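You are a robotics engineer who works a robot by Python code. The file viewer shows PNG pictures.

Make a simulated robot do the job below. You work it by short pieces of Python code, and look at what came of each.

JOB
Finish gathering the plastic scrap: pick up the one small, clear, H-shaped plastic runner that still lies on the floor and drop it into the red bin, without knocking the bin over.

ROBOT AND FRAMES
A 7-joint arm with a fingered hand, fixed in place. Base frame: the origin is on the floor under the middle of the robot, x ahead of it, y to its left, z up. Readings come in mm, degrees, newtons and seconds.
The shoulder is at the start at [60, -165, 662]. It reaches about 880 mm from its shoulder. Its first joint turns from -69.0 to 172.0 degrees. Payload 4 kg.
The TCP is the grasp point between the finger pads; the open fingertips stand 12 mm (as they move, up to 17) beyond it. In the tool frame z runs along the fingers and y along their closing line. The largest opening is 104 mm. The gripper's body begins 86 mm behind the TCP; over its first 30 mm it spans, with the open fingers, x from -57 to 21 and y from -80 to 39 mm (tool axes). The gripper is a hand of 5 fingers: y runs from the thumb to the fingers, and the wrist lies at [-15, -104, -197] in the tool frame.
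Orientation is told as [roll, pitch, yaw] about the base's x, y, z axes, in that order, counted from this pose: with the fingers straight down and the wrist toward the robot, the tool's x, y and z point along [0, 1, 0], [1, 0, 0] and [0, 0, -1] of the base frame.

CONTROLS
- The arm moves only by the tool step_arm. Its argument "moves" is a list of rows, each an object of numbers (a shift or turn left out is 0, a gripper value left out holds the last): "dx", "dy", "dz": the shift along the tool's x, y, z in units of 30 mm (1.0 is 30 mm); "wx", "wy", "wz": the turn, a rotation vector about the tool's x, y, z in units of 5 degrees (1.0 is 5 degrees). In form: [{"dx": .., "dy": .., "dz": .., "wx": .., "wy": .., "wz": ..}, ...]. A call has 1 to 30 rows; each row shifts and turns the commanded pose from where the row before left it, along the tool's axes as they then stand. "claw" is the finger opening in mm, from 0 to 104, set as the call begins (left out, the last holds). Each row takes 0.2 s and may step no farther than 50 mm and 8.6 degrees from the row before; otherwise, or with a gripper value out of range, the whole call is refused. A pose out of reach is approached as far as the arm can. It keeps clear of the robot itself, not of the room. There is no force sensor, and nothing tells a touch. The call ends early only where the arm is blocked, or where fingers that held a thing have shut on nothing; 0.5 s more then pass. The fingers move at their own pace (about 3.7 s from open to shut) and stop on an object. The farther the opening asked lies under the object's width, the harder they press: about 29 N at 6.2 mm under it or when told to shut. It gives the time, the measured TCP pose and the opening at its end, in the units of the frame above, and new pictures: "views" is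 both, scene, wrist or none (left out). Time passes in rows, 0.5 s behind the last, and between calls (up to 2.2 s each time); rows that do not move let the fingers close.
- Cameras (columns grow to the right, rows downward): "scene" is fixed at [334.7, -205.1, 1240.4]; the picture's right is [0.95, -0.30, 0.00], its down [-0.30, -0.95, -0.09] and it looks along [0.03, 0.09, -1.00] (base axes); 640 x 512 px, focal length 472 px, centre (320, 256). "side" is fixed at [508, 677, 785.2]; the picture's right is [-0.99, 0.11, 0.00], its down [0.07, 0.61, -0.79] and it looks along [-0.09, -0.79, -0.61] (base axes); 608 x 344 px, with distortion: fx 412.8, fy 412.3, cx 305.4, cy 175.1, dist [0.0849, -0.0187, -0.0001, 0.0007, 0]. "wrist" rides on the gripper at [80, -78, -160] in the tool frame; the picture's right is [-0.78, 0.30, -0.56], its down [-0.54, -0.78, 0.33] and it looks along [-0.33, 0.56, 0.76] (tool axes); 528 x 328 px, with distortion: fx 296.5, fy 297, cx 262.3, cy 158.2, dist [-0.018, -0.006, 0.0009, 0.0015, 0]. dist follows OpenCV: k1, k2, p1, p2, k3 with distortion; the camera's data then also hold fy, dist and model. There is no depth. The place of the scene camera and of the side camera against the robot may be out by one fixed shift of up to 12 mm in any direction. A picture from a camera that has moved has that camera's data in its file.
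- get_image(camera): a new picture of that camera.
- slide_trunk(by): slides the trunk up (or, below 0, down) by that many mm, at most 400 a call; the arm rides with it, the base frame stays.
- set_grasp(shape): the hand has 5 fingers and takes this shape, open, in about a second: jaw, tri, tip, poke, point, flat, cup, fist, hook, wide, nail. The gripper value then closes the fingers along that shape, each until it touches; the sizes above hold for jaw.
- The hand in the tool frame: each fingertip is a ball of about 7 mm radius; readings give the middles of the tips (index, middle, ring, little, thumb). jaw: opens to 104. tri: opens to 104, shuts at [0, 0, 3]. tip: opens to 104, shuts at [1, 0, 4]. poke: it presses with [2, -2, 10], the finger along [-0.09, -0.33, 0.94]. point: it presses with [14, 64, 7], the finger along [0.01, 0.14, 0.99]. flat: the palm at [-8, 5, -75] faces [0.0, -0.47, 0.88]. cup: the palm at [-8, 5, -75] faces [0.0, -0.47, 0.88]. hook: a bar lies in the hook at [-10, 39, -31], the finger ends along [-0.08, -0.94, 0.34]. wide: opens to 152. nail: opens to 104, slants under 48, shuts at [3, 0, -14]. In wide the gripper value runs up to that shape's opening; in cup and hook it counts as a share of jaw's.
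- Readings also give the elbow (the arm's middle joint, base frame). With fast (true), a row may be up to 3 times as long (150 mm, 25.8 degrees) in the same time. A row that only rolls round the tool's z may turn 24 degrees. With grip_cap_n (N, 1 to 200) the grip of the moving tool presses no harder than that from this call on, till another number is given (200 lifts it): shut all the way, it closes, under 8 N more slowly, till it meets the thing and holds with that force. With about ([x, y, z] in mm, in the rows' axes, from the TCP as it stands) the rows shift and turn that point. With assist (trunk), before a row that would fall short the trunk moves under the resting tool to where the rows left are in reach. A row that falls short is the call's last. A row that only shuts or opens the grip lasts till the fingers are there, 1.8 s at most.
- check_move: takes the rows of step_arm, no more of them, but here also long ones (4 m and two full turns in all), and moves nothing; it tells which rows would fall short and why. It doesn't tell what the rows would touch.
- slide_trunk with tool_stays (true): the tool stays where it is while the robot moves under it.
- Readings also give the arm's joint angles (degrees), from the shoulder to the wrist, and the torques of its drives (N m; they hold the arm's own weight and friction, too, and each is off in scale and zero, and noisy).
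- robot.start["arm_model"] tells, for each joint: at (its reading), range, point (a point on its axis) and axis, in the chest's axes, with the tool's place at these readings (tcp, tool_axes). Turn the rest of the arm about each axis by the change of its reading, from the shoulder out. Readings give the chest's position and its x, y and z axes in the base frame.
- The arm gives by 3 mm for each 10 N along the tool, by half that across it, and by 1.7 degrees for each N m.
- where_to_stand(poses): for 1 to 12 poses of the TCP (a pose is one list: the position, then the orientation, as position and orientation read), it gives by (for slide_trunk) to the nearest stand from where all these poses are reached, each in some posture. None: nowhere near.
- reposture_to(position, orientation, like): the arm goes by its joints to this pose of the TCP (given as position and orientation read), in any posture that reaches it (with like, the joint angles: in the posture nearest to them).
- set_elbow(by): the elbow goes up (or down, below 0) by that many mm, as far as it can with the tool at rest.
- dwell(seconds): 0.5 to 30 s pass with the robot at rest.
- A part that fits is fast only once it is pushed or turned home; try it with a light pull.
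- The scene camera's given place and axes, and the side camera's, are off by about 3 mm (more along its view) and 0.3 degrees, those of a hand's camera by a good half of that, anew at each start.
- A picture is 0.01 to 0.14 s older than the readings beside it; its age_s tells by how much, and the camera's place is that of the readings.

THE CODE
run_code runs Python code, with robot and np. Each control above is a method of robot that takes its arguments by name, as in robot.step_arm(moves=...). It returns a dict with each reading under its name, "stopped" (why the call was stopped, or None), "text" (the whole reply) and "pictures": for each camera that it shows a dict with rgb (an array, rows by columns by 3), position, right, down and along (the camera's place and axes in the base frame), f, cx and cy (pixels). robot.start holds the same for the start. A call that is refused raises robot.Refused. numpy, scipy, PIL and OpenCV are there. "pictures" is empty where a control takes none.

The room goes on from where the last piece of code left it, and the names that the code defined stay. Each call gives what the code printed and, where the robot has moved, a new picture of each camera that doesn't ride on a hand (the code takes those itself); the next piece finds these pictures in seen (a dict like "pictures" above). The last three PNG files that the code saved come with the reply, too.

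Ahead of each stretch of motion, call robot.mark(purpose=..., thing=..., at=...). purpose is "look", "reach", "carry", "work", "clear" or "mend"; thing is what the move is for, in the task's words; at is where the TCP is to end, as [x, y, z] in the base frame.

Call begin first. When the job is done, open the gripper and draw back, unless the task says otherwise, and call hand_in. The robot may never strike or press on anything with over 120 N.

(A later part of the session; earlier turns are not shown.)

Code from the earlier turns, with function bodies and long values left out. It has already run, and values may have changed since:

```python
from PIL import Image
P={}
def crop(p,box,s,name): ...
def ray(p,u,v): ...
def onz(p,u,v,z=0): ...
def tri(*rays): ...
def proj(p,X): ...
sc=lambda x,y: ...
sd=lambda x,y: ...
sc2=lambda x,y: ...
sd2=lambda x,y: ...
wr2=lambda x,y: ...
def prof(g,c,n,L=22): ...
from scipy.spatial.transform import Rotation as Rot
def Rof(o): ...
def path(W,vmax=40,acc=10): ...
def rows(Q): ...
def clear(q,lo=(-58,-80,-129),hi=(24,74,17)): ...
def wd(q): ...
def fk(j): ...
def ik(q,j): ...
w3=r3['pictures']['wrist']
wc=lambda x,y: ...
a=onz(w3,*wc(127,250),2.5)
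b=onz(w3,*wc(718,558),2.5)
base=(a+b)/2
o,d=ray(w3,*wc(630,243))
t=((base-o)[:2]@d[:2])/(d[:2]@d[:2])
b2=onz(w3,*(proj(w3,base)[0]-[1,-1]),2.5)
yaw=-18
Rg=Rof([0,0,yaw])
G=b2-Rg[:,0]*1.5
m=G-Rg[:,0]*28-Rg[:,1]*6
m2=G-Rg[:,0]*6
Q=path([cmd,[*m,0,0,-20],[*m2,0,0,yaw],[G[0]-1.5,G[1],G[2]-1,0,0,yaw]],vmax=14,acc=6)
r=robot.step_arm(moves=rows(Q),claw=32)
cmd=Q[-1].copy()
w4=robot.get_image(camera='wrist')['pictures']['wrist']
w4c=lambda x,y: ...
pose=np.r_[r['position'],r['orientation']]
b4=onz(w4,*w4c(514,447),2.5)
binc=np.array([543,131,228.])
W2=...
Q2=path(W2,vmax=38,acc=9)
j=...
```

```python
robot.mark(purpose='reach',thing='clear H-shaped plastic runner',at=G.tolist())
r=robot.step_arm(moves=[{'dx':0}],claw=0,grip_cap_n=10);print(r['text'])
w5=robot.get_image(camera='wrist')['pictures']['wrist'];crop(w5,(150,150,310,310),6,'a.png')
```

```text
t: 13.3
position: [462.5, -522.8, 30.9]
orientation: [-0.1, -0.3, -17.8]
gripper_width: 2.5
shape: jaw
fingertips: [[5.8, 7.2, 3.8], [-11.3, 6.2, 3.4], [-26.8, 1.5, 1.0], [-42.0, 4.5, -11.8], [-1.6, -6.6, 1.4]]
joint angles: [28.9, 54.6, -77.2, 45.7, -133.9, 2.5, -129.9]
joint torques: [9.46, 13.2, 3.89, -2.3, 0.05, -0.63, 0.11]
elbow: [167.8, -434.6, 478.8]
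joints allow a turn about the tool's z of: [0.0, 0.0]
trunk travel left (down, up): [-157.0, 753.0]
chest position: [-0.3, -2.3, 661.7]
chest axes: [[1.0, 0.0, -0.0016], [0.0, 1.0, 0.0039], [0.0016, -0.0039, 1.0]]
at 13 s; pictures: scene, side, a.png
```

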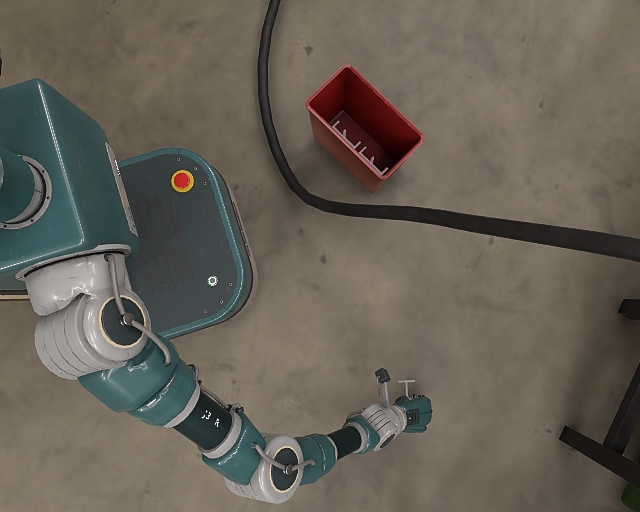

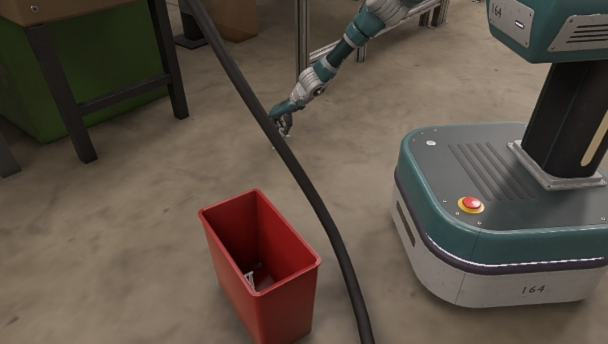

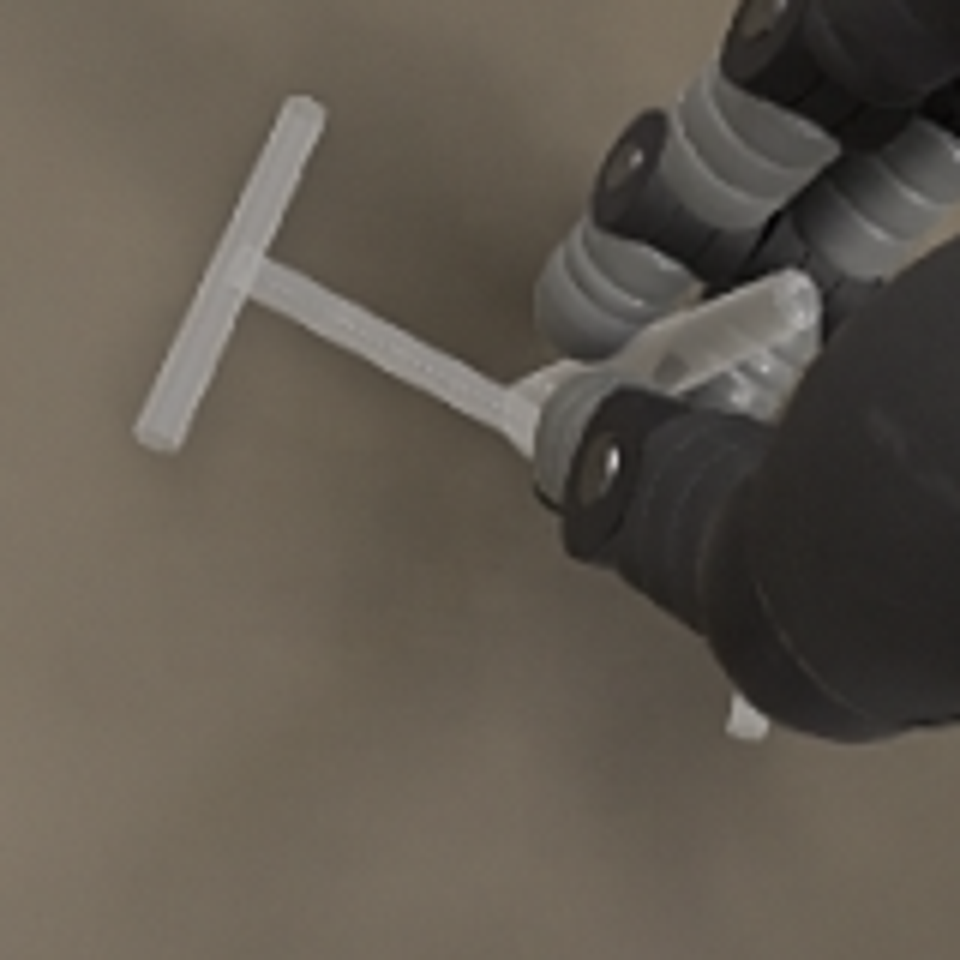

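```python
robot.mark(purpose='carry',thing='clear H-shaped plastic runner',at=[542,131,250])
Q=path([cmd,[cmd[0]-3,cmd[1]+6,100,0,0,-18]],vmax=20,acc=7)
r=robot.step_arm(moves=rows(Q));print(r['text']);cmd=Q[-1].copy()
w6=robot.get_image(camera='wrist')['pictures']['wrist'];crop(w6,(150,150,310,310),6,'a.png')
```

```text
t: 15.0
position: [458.1, -515.3, 103.0]
orientation: [-0.2, -0.3, -17.8]
gripper_width: 0.1
shape: jaw
fingertips: [[6.3, 4.9, 3.9], [-11.2, 5.4, 3.6], [-28.0, 3.9, 0.8], [-41.6, 4.0, -12.0], [-2.1, -2.1, 1.4]]
joint angles: [20.2, 66.7, -60.9, 68.3, -143.5, 14.8, -124.7]
joint torques: [7.35, 16.44, 4.75, 0.08, -0.18, -0.68, 0.11]
elbow: [119.5, -469.7, 521.2]
joints allow a turn about the tool's z of: [130.0, 0.0]
trunk travel left (down, up): [-157.0, 753.0]
chest position: [-0.4, -2.4, 661.7]
chest axes: [[1.0, 0.0, -0.0014], [0.0, 1.0, 0.0041], [0.0014, -0.0041, 1.0]]
at 16 s; pictures: scene, side, a.png
```

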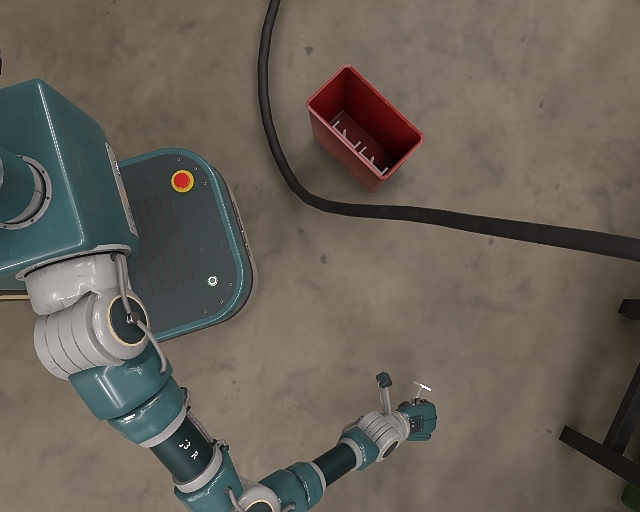

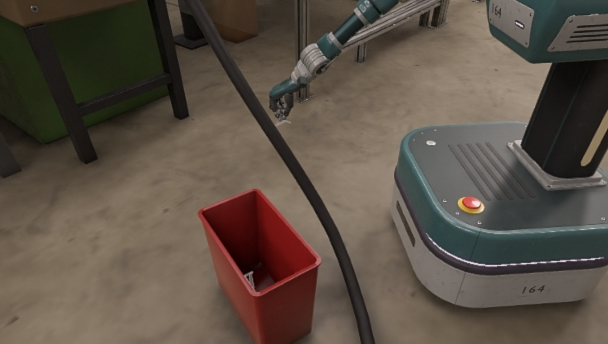

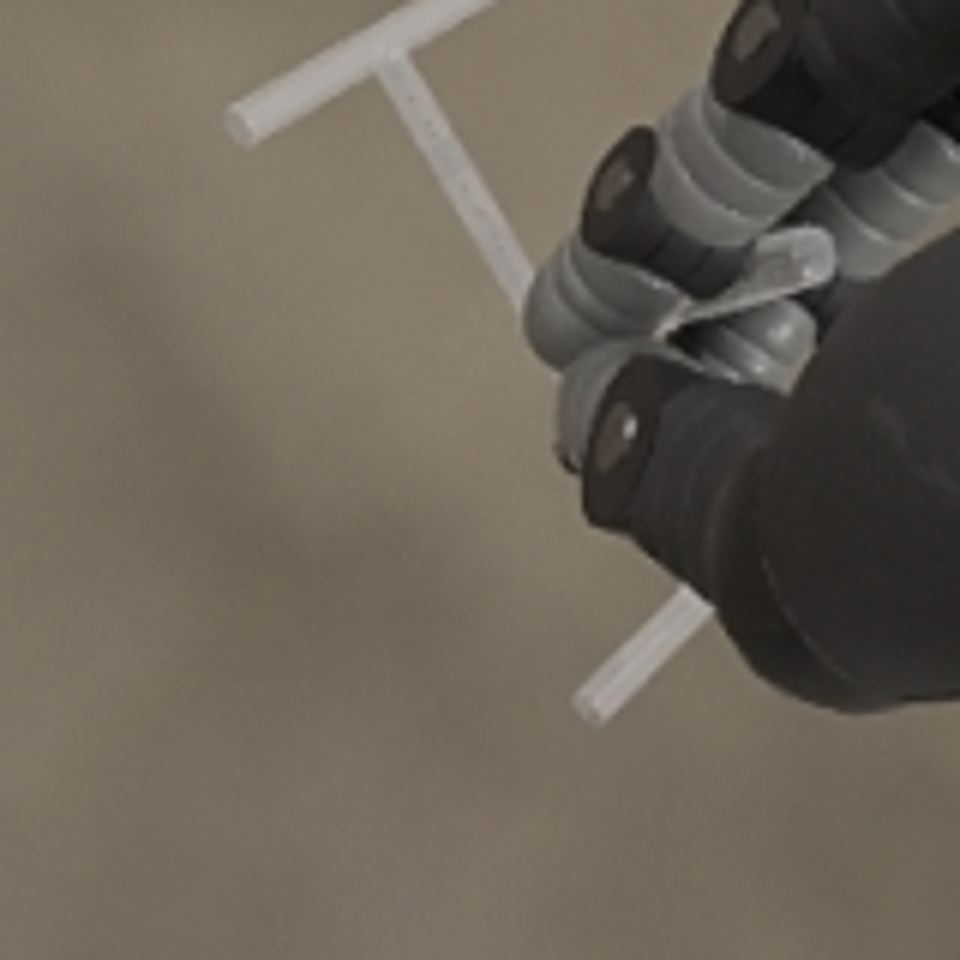

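```python
w7=robot.get_image(camera='wrist')['pictures']['wrist']
crop(w6,(170,125,320,285),6,'a.png');crop(w7,(170,125,320,285),6,'b.png')
s7=robot.get_image(camera='side')['pictures']['side'];c7=robot.get_image(camera='scene')['pictures']['scene']
A=Image.fromarray(s7['rgb']).crop((255,80,305,135)).resize((600,660),Image.BICUBIC)
B=Image.fromarray(c7['rgb']).crop((395,372,445,427)).resize((600,660),Image.BICUBIC)
Image.fromarray(np.hstack([np.array(A),np.array(B)])).save('c.png')
```

```text
at 16 s; pictures: a.png, b.png, c.png
```

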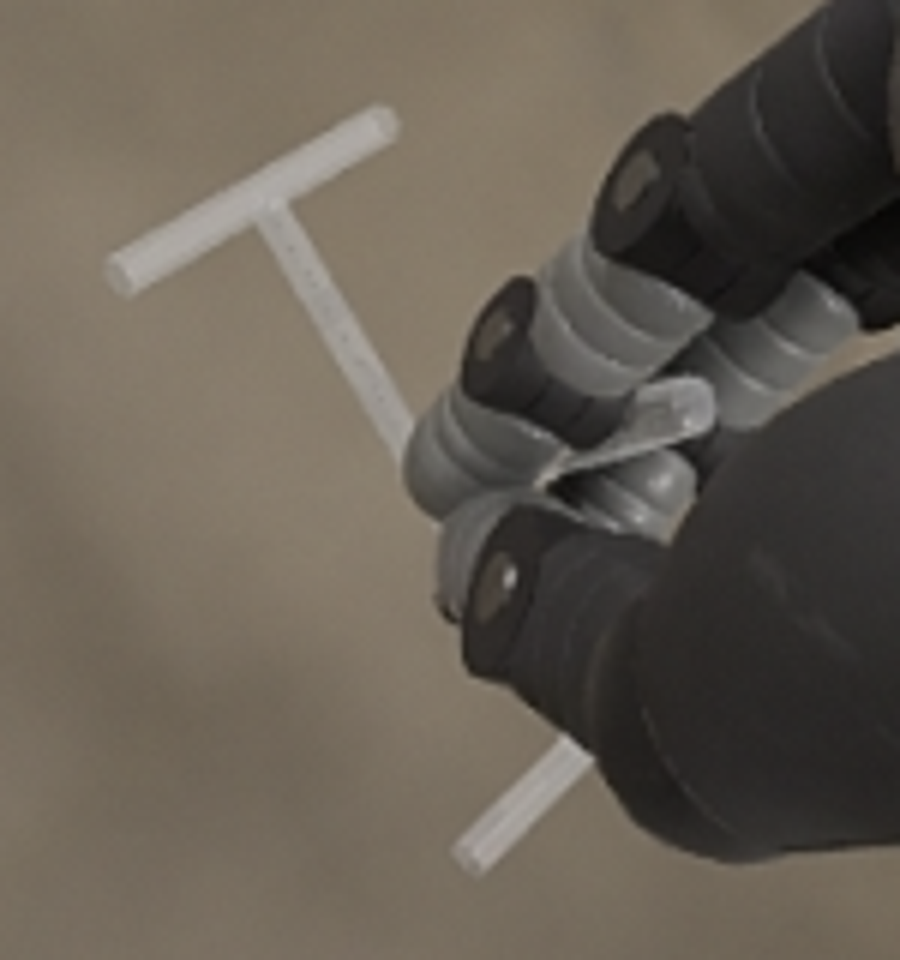

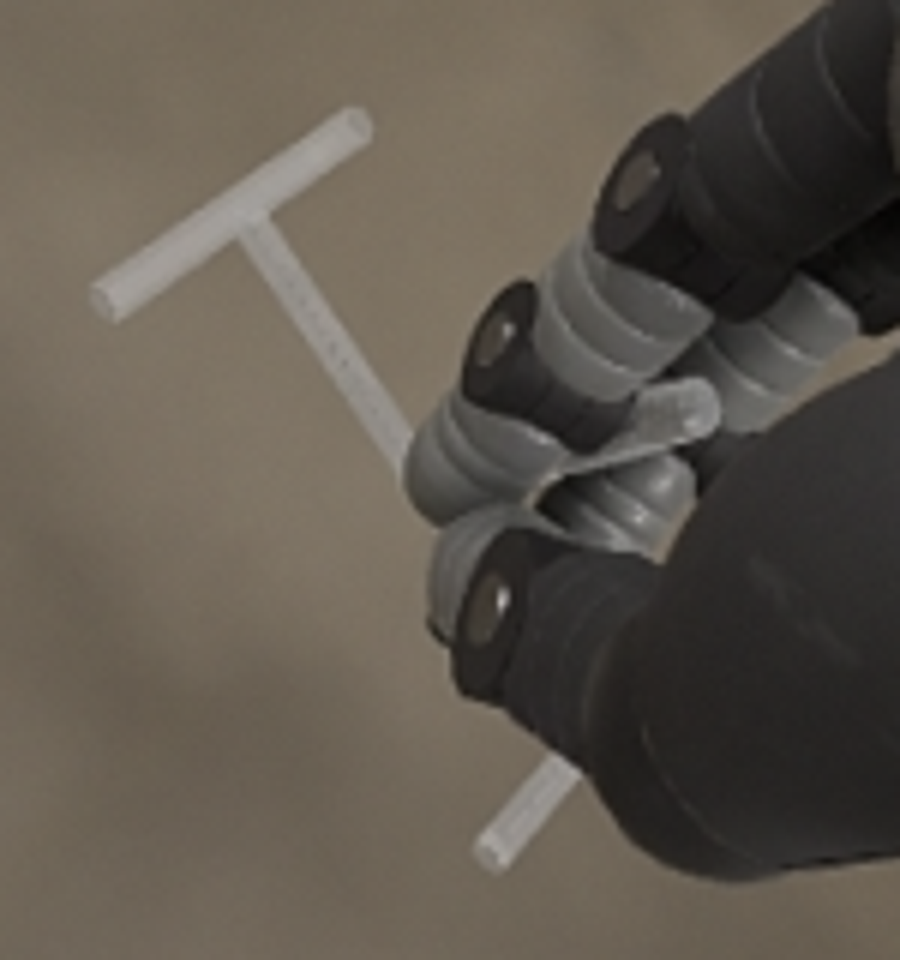

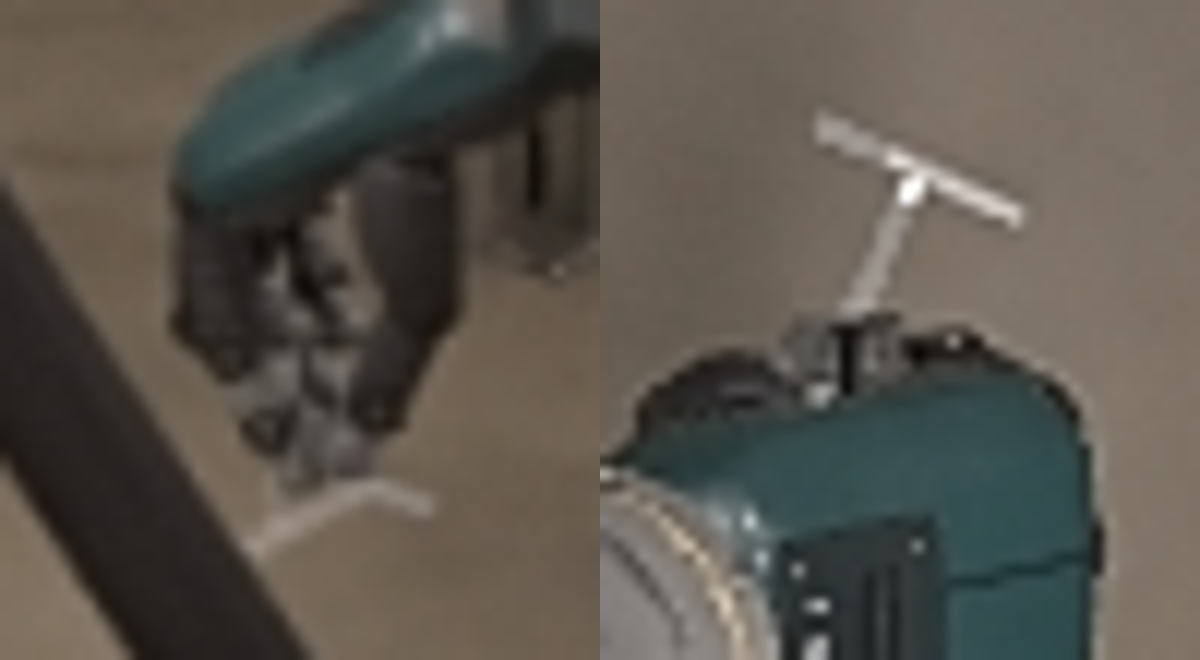

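```python
from scipy.optimize import least_squares
M=np.array([[40,-22.5,0],[40,22.5,0],[40,0,0],[-40,-22.5,0],[0,0,-52.]])
def fit(w,pose,uv,idx=[0,1,2,3,4]):
    Rt=Rof(pose[3:])
    def e(x):
        X=Rot.from_rotvec(x[3:]).apply(M[idx])+x[:3]
        return (proj(w,pose[:3]+X@Rt.T)-uv).ravel()
    s=least_squares(e,[0,0,28,0,0,.3]);x=s.x
    R=Rot.from_rotvec(x[3:]);ax=R.apply([0,0,-1.])
    print('base',x[:3],'rot',np.degrees(x[3:]),'top',x[:3]+52*ax,'at tips',x[:3]+ax*(3.7-x[2])/ax[2],'err',abs(s.fun).max().round(1))
    return x
pose6=np.r_[r['position'],r['orientation']]
f7=lambda a:np.array(a)/6+[169.5,124.5]
fit(w5,np.array([462.5,-522.8,30.9,-.1,-.3,-17.8]),np.array([(159,438),(305,108),(233,268),(746,730),(797,297)])/6+149.5)
fit(w6,pose6,f7([(120,277),(384,122),(256,197),(470,858),(692,405)]))
x7=fit(w7,pose6,f7([(105,303),(358,125),(234,212),(492,854),(697,407)]))
```

```text
base [ 0.   1.5 26.3] rot [ 4.2  0.2 -1.9] top [ -0.1   5.3 -25.6] at tips [-0.   3.1  3.7] err 1.1
base [-0.3 15.1 28.1] rot [-2.1  4.5 27.8] top [ -3.7  12.3 -23.7] at tips [-1.9 13.8  3.7] err 1.0
base [-0.1 14.5 28.3] rot [-1.2  5.1 23.3] top [ -4.3  12.5 -23.5] at tips [-2.1 13.5  3.7] err 1.3
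at 16 s; pictures: none, as the robot has not moved
```

```python
yb=35;Rb=Rof([0,0,yb]);E=binc-Rb[:,1]*19
W2=[cmd,[443,-430,205,0,0,-18],[429,-290,330,0,0,-17],[427,-110,441,0,0,-11],[446,28,422,0,0,7],[502,100,350,0,0,26],[E[0],E[1],280,0,0,yb]]
Q2=path(W2,vmax=34,acc=8)
for q in Q2: print(q,clear(q,lo=(-58,-60,-129),hi=(24,60,12)),clear(q,lo=(-50,-25,-30),hi=(50,55,37))[0],wd(q))
print(len(Q2)-1)
ck=robot.check_move(moves=rows(Q2))['text'];print(ck)
if ck.startswith('every') and min(clear(q,lo=(-50,-25,-30),hi=(50,55,37))[0] for q in Q2)>22:
    robot.mark(purpose='carry',thing='clear H-shaped plastic runner',at=[E[0],E[1],256])
    r=robot.step_arm(moves=rows(Q2));print(r['text']);cmd=Q2[-1].copy()
    w8=robot.get_image(camera='wrist')['pictures']['wrist'];crop(w8,(0,0,528,328),2,'a.png')
```

```text
[ 456.2 -515.8  100.     0.     0.   -18. ] (402, 362, 310) 415 574
[ 455.4 -511.1  106.1    0.     0.   -18. ] (397, 357, 304) 408 567
[ 453.9 -501.8  118.4    0.     0.   -18. ] (385, 347, 293) 395 553
[ 451.6 -487.7  136.6    0.     0.   -18. ] (368, 333, 278) 376 533
[ 448.6 -468.5  160.7    0.     0.   -18. ] (346, 315, 257) 350 505
[ 445.5 -447.4  185.8    0.     0.   -18. ] (321, 297, 237) 323 477
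[ 442.4 -425.3  209.9    0.     0.   -18. ] (295, 280, 218) 296 449
[ 439.4 -402.1  233.     0.     0.   -17.9] (268, 264, 200) 269 422
[ 436.5 -378.   255.1    0.     0.   -17.8] (240, 249, 185) 242 396
[ 433.9 -353.3  276.7    0.     0.   -17.6] (213, 236, 173) 214 371
[ 431.7 -328.3  297.8    0.     0.   -17.4] (187, 226, 165) 187 348
[ 429.8 -303.1  318.9    0.     0.   -17.1] (162, 218, 161) 158 327
[ 428.4 -278.1  340.2    0.     0.   -16.8] (140, 214, 162) 131 308
[ 427.4 -253.   361.4    0.     0.   -16.4] (122, 213, 167) 105 292
[ 426.7 -227.4  382.     0.     0.   -15.7] (103, 214, 177) 82 280
[ 426.4 -200.8  401.3    0.     0.   -14.9] (82, 218, 190) 60 271
[ 426.4 -172.6  418.2    0.     0.   -13.8] (61, 223, 206) 39 266
[ 426.6 -142.7  431.8    0.     0.   -12.6] (48, 230, 223) 31 266
[ 427.  -111.1  440.8    0.     0.   -11.1] (50, 237, 240) 40 270
[427.7 -78.5 444.4   0.    0.   -8.6] (56, 244, 257) 46 277
[429.6 -45.7 443.    0.    0.   -4.7] (55, 248, 272) 45 289
[433.9 -13.7 437.2   0.    0.    0.1] (55, 247, 284) 47 304
[441.6  16.6 427.2   0.    0.    5.1] (68, 242, 291) 62 323
[453.9  43.7 413.3   0.    0.   10. ] (86, 231, 291) 81 347
[469.6  66.6 395.9   0.    0.   15.5] (95, 214, 285) 89 373
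[486.4  85.4 374.9   0.    0.   21. ] (92, 194, 274) 91 400
[502. 100. 350.   0.   0.  26.] (84, 172, 259) 98 426
[513.7 109.8 323.1   0.    0.   30. ] (82, 150, 243) 107 449
[520.9 115.3 301.7   0.    0.   32.6] (84, 135, 230) 114 466
[525.3 118.5 287.3   0.    0.   34.2] (86, 124, 221) 120 477
[527.4 120.1 280.    0.    0.   35. ] (88, 120, 217) 123 482
30
every row is in reach
fingertips at the last pose, as now bent (base frame): [[529.0, 128.0, 277.0], [540.0, 115.0, 277.0], [547.0, 101.0, 280.0], [557.0, 89.0, 293.0], [525.0, 117.0, 280.0]]
t: 22.3
position: [529.9, 121.0, 281.5]
orientation: [-0.1, 0.1, 34.7]
gripper_width: 0.9
shape: jaw
fingertips: [[6.3, 4.9, 3.9], [-11.0, 5.8, 4.7], [-28.0, 3.9, 0.8], [-41.6, 4.0, -12.0], [-0.6, -5.2, 0.3]]
joint angles: [67.5, 18.3, -93.1, 93.4, -141.7, 56.5, -126.4]
joint torques: [15.47, -2.92, 5.74, 2.08, -0.44, -0.62, 0.19]
elbow: [364.8, -252.1, 532.6]
joints allow a turn about the tool's z of: [140.0, -30.0]
trunk travel left (down, up): [-157.0, 753.0]
chest position: [2.5, -0.8, 661.0]
chest axes: [[1.0, 0.0, -0.0028], [0.0, 1.0, 0.0012], [0.0028, -0.0012, 1.0]]
at 22 s; pictures: scene, side, a.png
```

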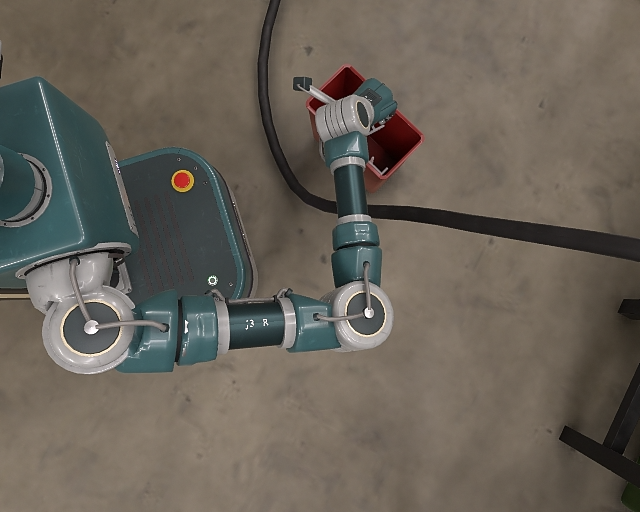

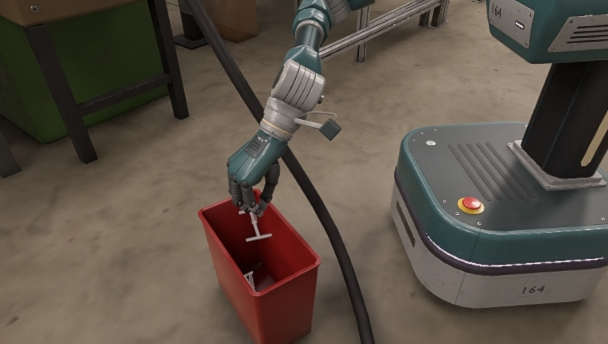

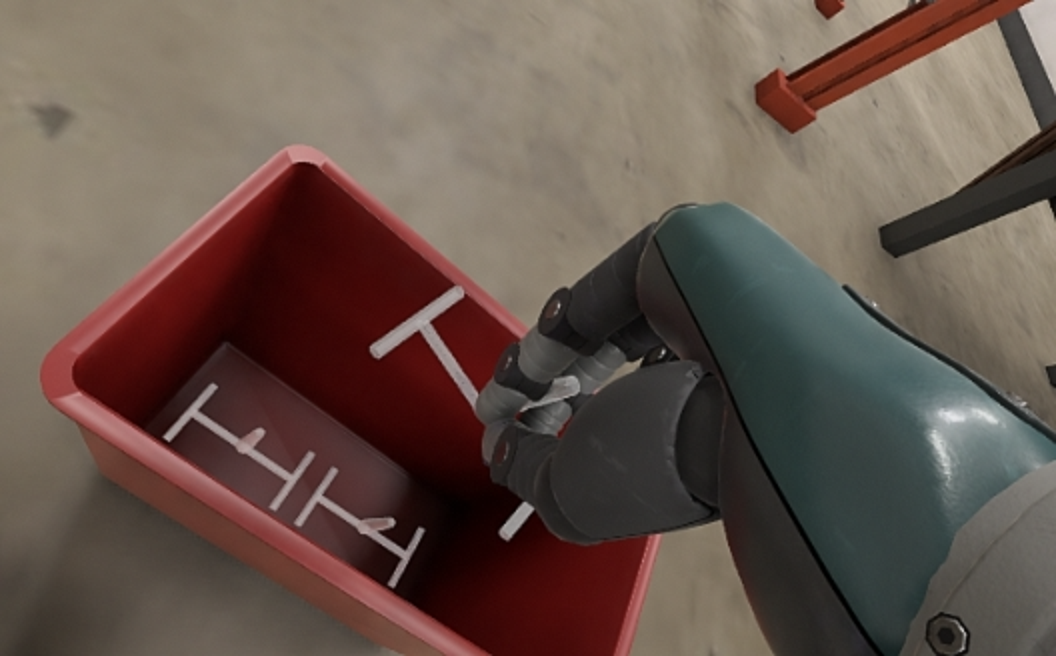

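```python
h=lambda x,y:(x/2-.5,y/2-.5)
Aw=onz(w8,*h(300,154),227);Bw=onz(w8,*h(58,378),227);print(Aw,Bw,np.linalg.norm(Aw-Bw))
Cw=np.array([541.8,-4.7,227]);Dw=np.array([650.8,51.8,227]);cen=(Aw+Bw+Cw+Dw)/4;print(cen)
pose=np.r_[r['position'],r['orientation']]
x8=fit(w8,pose,np.array([h(376,352),h(460,291),h(419,321),h(505,535),h(573,386)]))
X=pose[:3]+(Rot.from_rotvec(x8[3:]).apply([[40,-22.5,0],[40,22.5,0],[-40,22.5,0],[-40,-22.5,0],[0,0,0]])+x8[:3])@Rof(pose[3:]).T
u=(Aw+Dw-Bw-Cw);u/=np.linalg.norm(u);v=np.cross([0,0,1],u)
print((X-cen)@np.array([u,v,[0,0,1]]).T)
```

```text
[536.4 256.7 227. ] [431. 200. 227.] 119.6638231510227
[540.  125.9 227. ]
base [ 1.3 14.7 28.6] rot [-1.6  4.8 23.2] top [ -2.6  12.4 -23.2] at tips [-0.6 13.6  3.7] err 1.1
[[ -7.2  47.9  29. ]
 [ 35.9  35.2  29.5]
 [ 13.5 -41.3  22.7]
 [-29.6 -28.6  22.3]
 [  3.1   3.3  25.9]]
at 22 s; pictures: none, as the robot has not moved
```

```python
T=cmd.copy();T[:3]-=u*8;T[2]=252
Q=path([cmd,T],vmax=12,acc=7)
robot.mark(purpose='carry',thing='clear H-shaped plastic runner',at=T[:3].tolist())
r=robot.step_arm(moves=rows(Q));cmd=Q[-1].copy()
robot.mark(purpose='clear',thing='clear H-shaped plastic runner',at=T[:3].tolist())
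r=robot.step_arm(moves=[{'dx':0}],claw=24);print(r['text'])
w9=robot.get_image(camera='wrist')['pictures']['wrist'];crop(w9,(0,0,528,328),2,'a.png')
```

```text
t: 25.4
position: [521.2, 115.5, 251.8]
orientation: [-0.1, 0.1, 35.2]
gripper_width: 25.6
shape: jaw
fingertips: [[6.1, 21.2, 4.0], [-10.6, 22.0, 3.7], [-27.1, 18.9, 0.7], [-42.6, 21.0, -11.9], [0.6, -20.2, 3.7]]
joint angles: [64.8, 18.9, -94.5, 92.5, -144.7, 53.8, -125.8]
joint torques: [15.21, -3.41, 5.68, 2.09, -0.34, -0.66, 0.02]
elbow: [356.4, -258.6, 519.2]
joints allow a turn about the tool's z of: [140.0, -30.0]
trunk travel left (down, up): [-157.0, 753.0]
chest position: [2.4, -0.9, 661.0]
chest axes: [[1.0, 0.0, -0.0028], [0.0, 1.0, 0.0013], [0.0028, -0.0013, 1.0]]
at 25 s; pictures: scene, side, a.png
```

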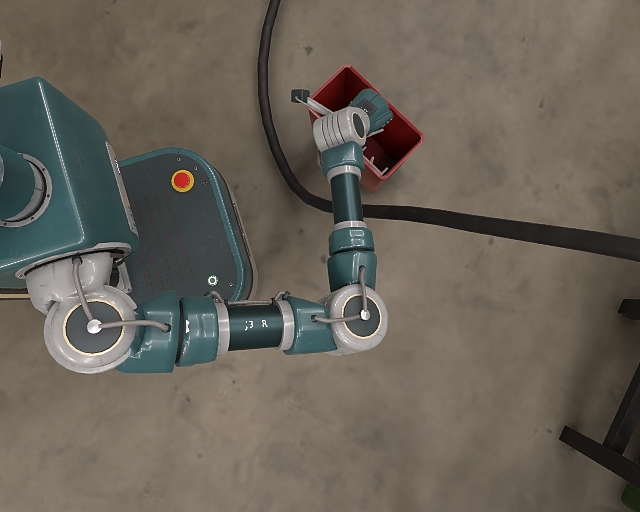

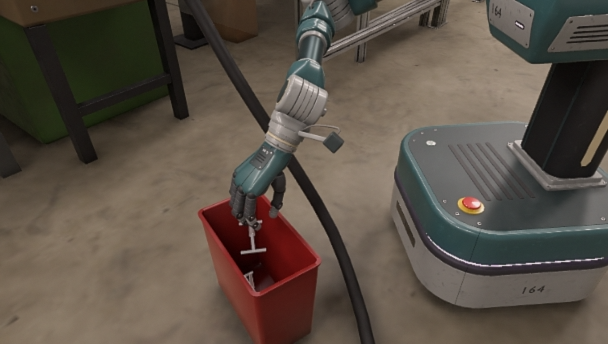

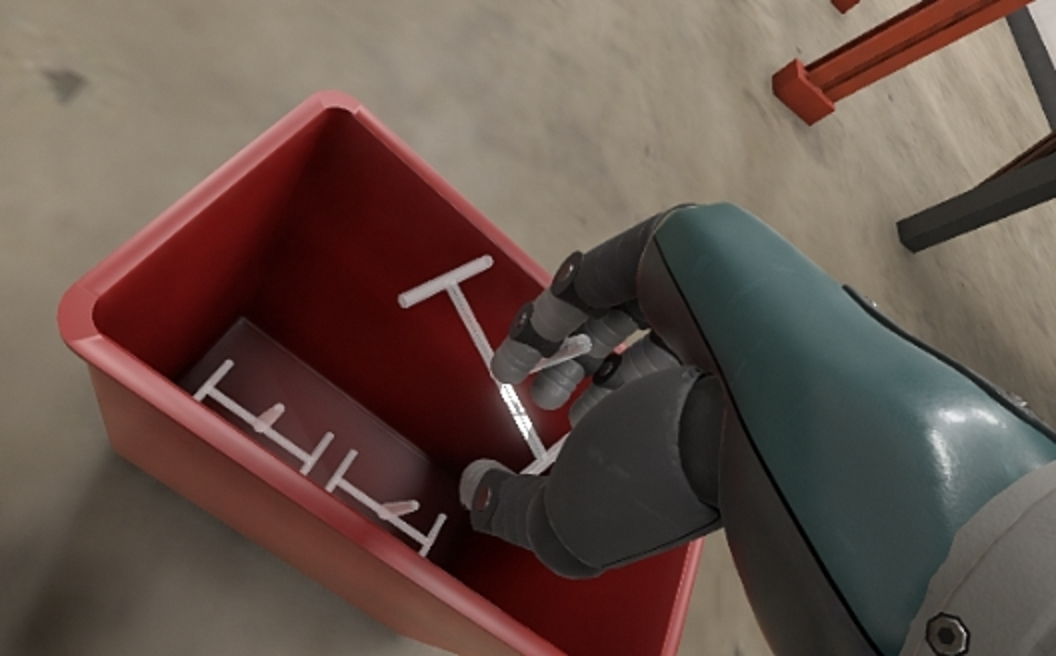

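```python
robot.mark(purpose='clear',thing='clear H-shaped plastic runner',at=T[:3].tolist())
r=robot.set_grasp(shape='tip');print(r['text'])
w10=robot.get_image(camera='wrist')['pictures']['wrist'];crop(w10,(0,0,528,328),2,'a.png')
```

```text
t: 26.3
position: [521.2, 115.5, 251.9]
orientation: [-0.1, 0.1, 35.2]
gripper_width: 98.7
shape: tip
fingertips: [[-0.1, 58.1, 2.7], [-9.2, -4.1, -41.9], [-24.5, -8.3, -51.0], [-36.1, -8.7, -56.0], [0.1, -59.4, 1.9]]
joint angles: [64.8, 19.0, -94.5, 92.5, -144.8, 53.8, -125.8]
joint torques: [15.52, -2.6, 6.28, 1.65, -0.3, -0.6, 0.07]
elbow: [356.4, -258.6, 519.2]
trunk travel left (down, up): [-157.0, 753.0]
chest position: [2.4, -0.9, 661.0]
chest axes: [[1.0, 0.0, -0.0028], [0.0, 1.0, 0.0013], [0.0028, -0.0013, 1.0]]
at 27 s; pictures: scene, side, a.png
```

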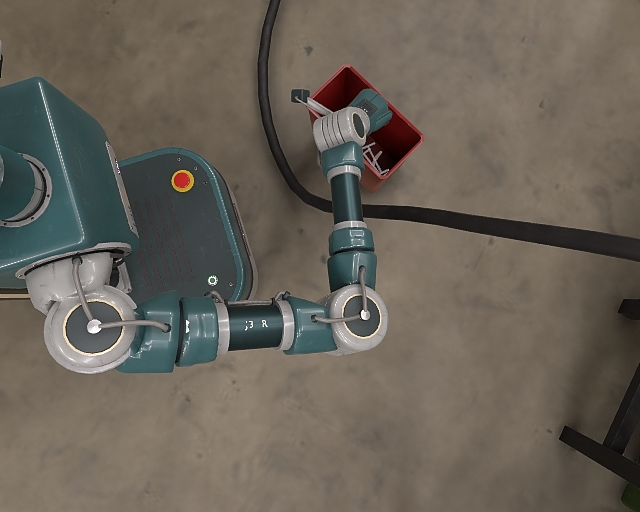

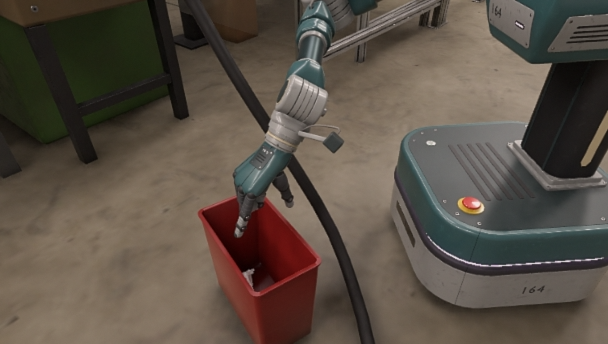

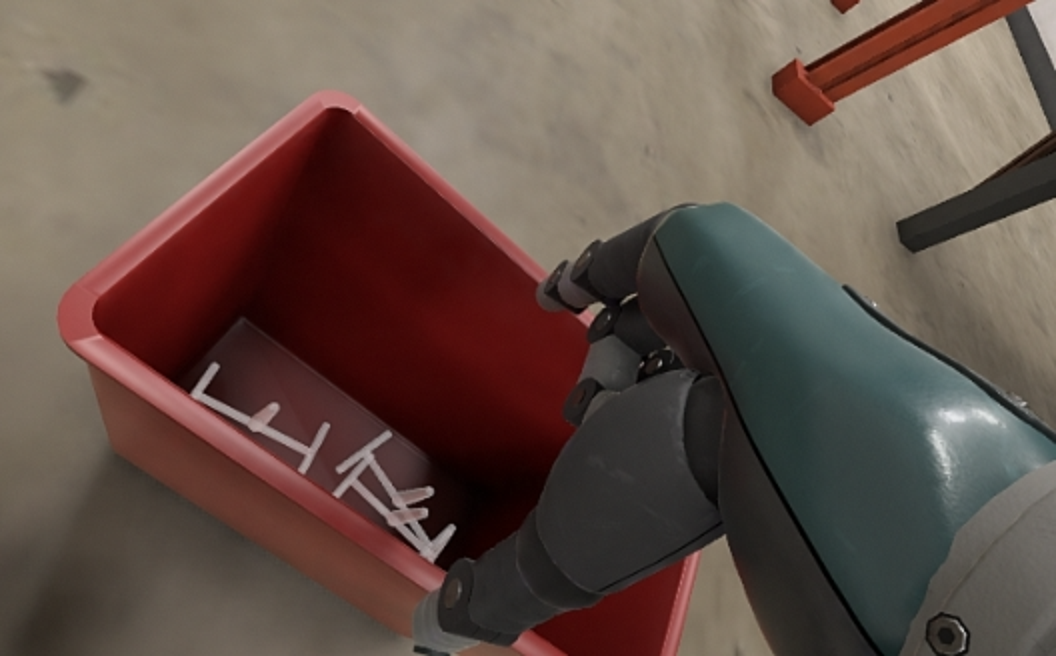

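```python
T=cmd.copy();T[2]=400
Q=path([cmd,T],vmax=35,acc=12)
print(min(clear(q)[0] for q in Q));ck=robot.check_move(moves=rows(Q))['text'];print(ck)
if ck.startswith('every'):
    robot.mark(purpose='clear',thing='red bin',at=T[:3].tolist())
    r=robot.step_arm(moves=rows(Q));print(r['text']);cmd=Q[-1].copy()
    w11=robot.get_image(camera='wrist')['pictures']['wrist'];crop(w11,(0,0,528,328),2,'a.png')
```

```text
60
every row is in reach
fingertips at the last pose, as now bent (base frame): [[568.0, 150.0, 398.0], [524.0, 108.0, 448.0], [529.0, 93.0, 456.0], [535.0, 83.0, 463.0], [473.0, 83.0, 399.0]]
t: 31.0
position: [522.6, 117.9, 402.4]
orientation: [-0.2, 0.1, 35.2]
gripper_width: 97.0
shape: tip
fingertips: [[-0.5, 57.4, 3.1], [-9.1, -3.4, -47.2], [-25.2, -7.2, -54.9], [-35.8, -7.8, -62.5], [0.1, -59.4, 1.9]]
joint angles: [77.8, 20.7, -86.6, 103.1, -129.9, 67.3, -128.0]
joint torques: [15.83, -2.32, 6.22, 0.04, -0.29, -0.7, 0.04]
elbow: [375.0, -264.9, 592.0]
joints allow a turn about the tool's z of: [330.0, -30.0]
trunk travel left (down, up): [-157.0, 753.0]
chest position: [2.0, -0.1, 661.9]
chest axes: [[1.0, 0.0, -0.0028], [0.0, 1.0, 0.0013], [0.0028, -0.0013, 1.0]]
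at 32 s; pictures: scene, side, a.png
```

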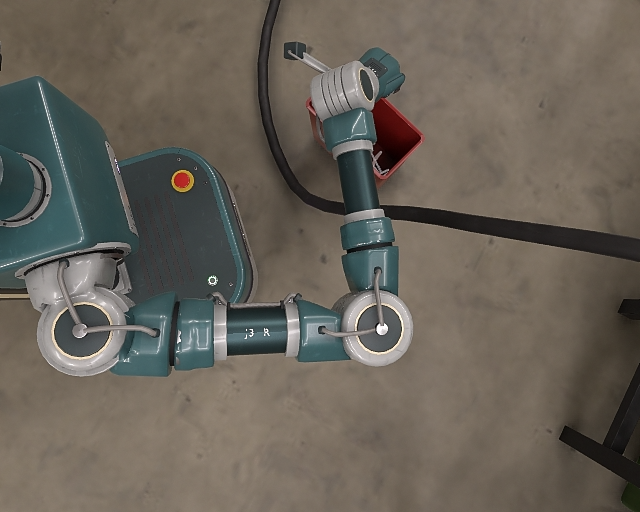

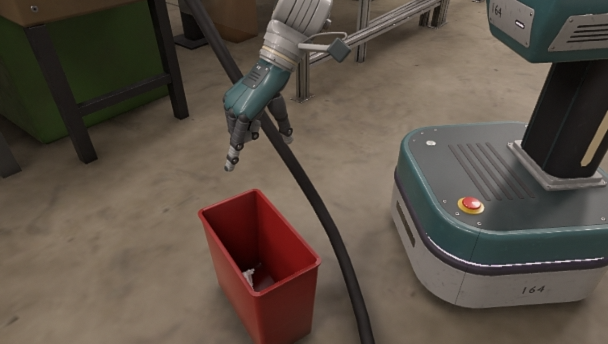

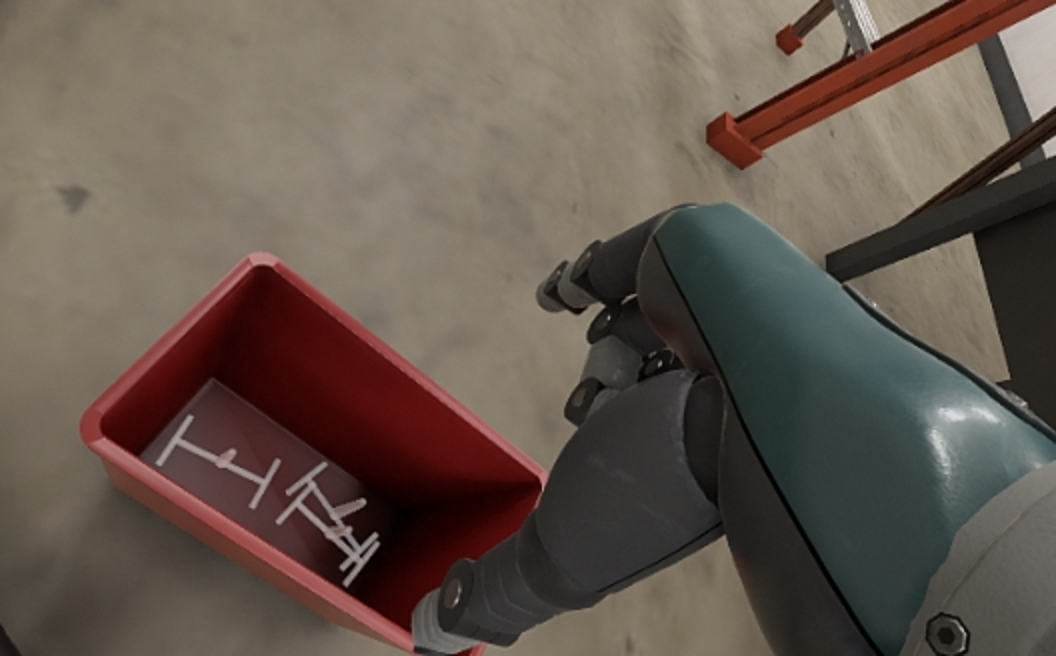

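Request:
hand_in()

```text
Handed in.
```

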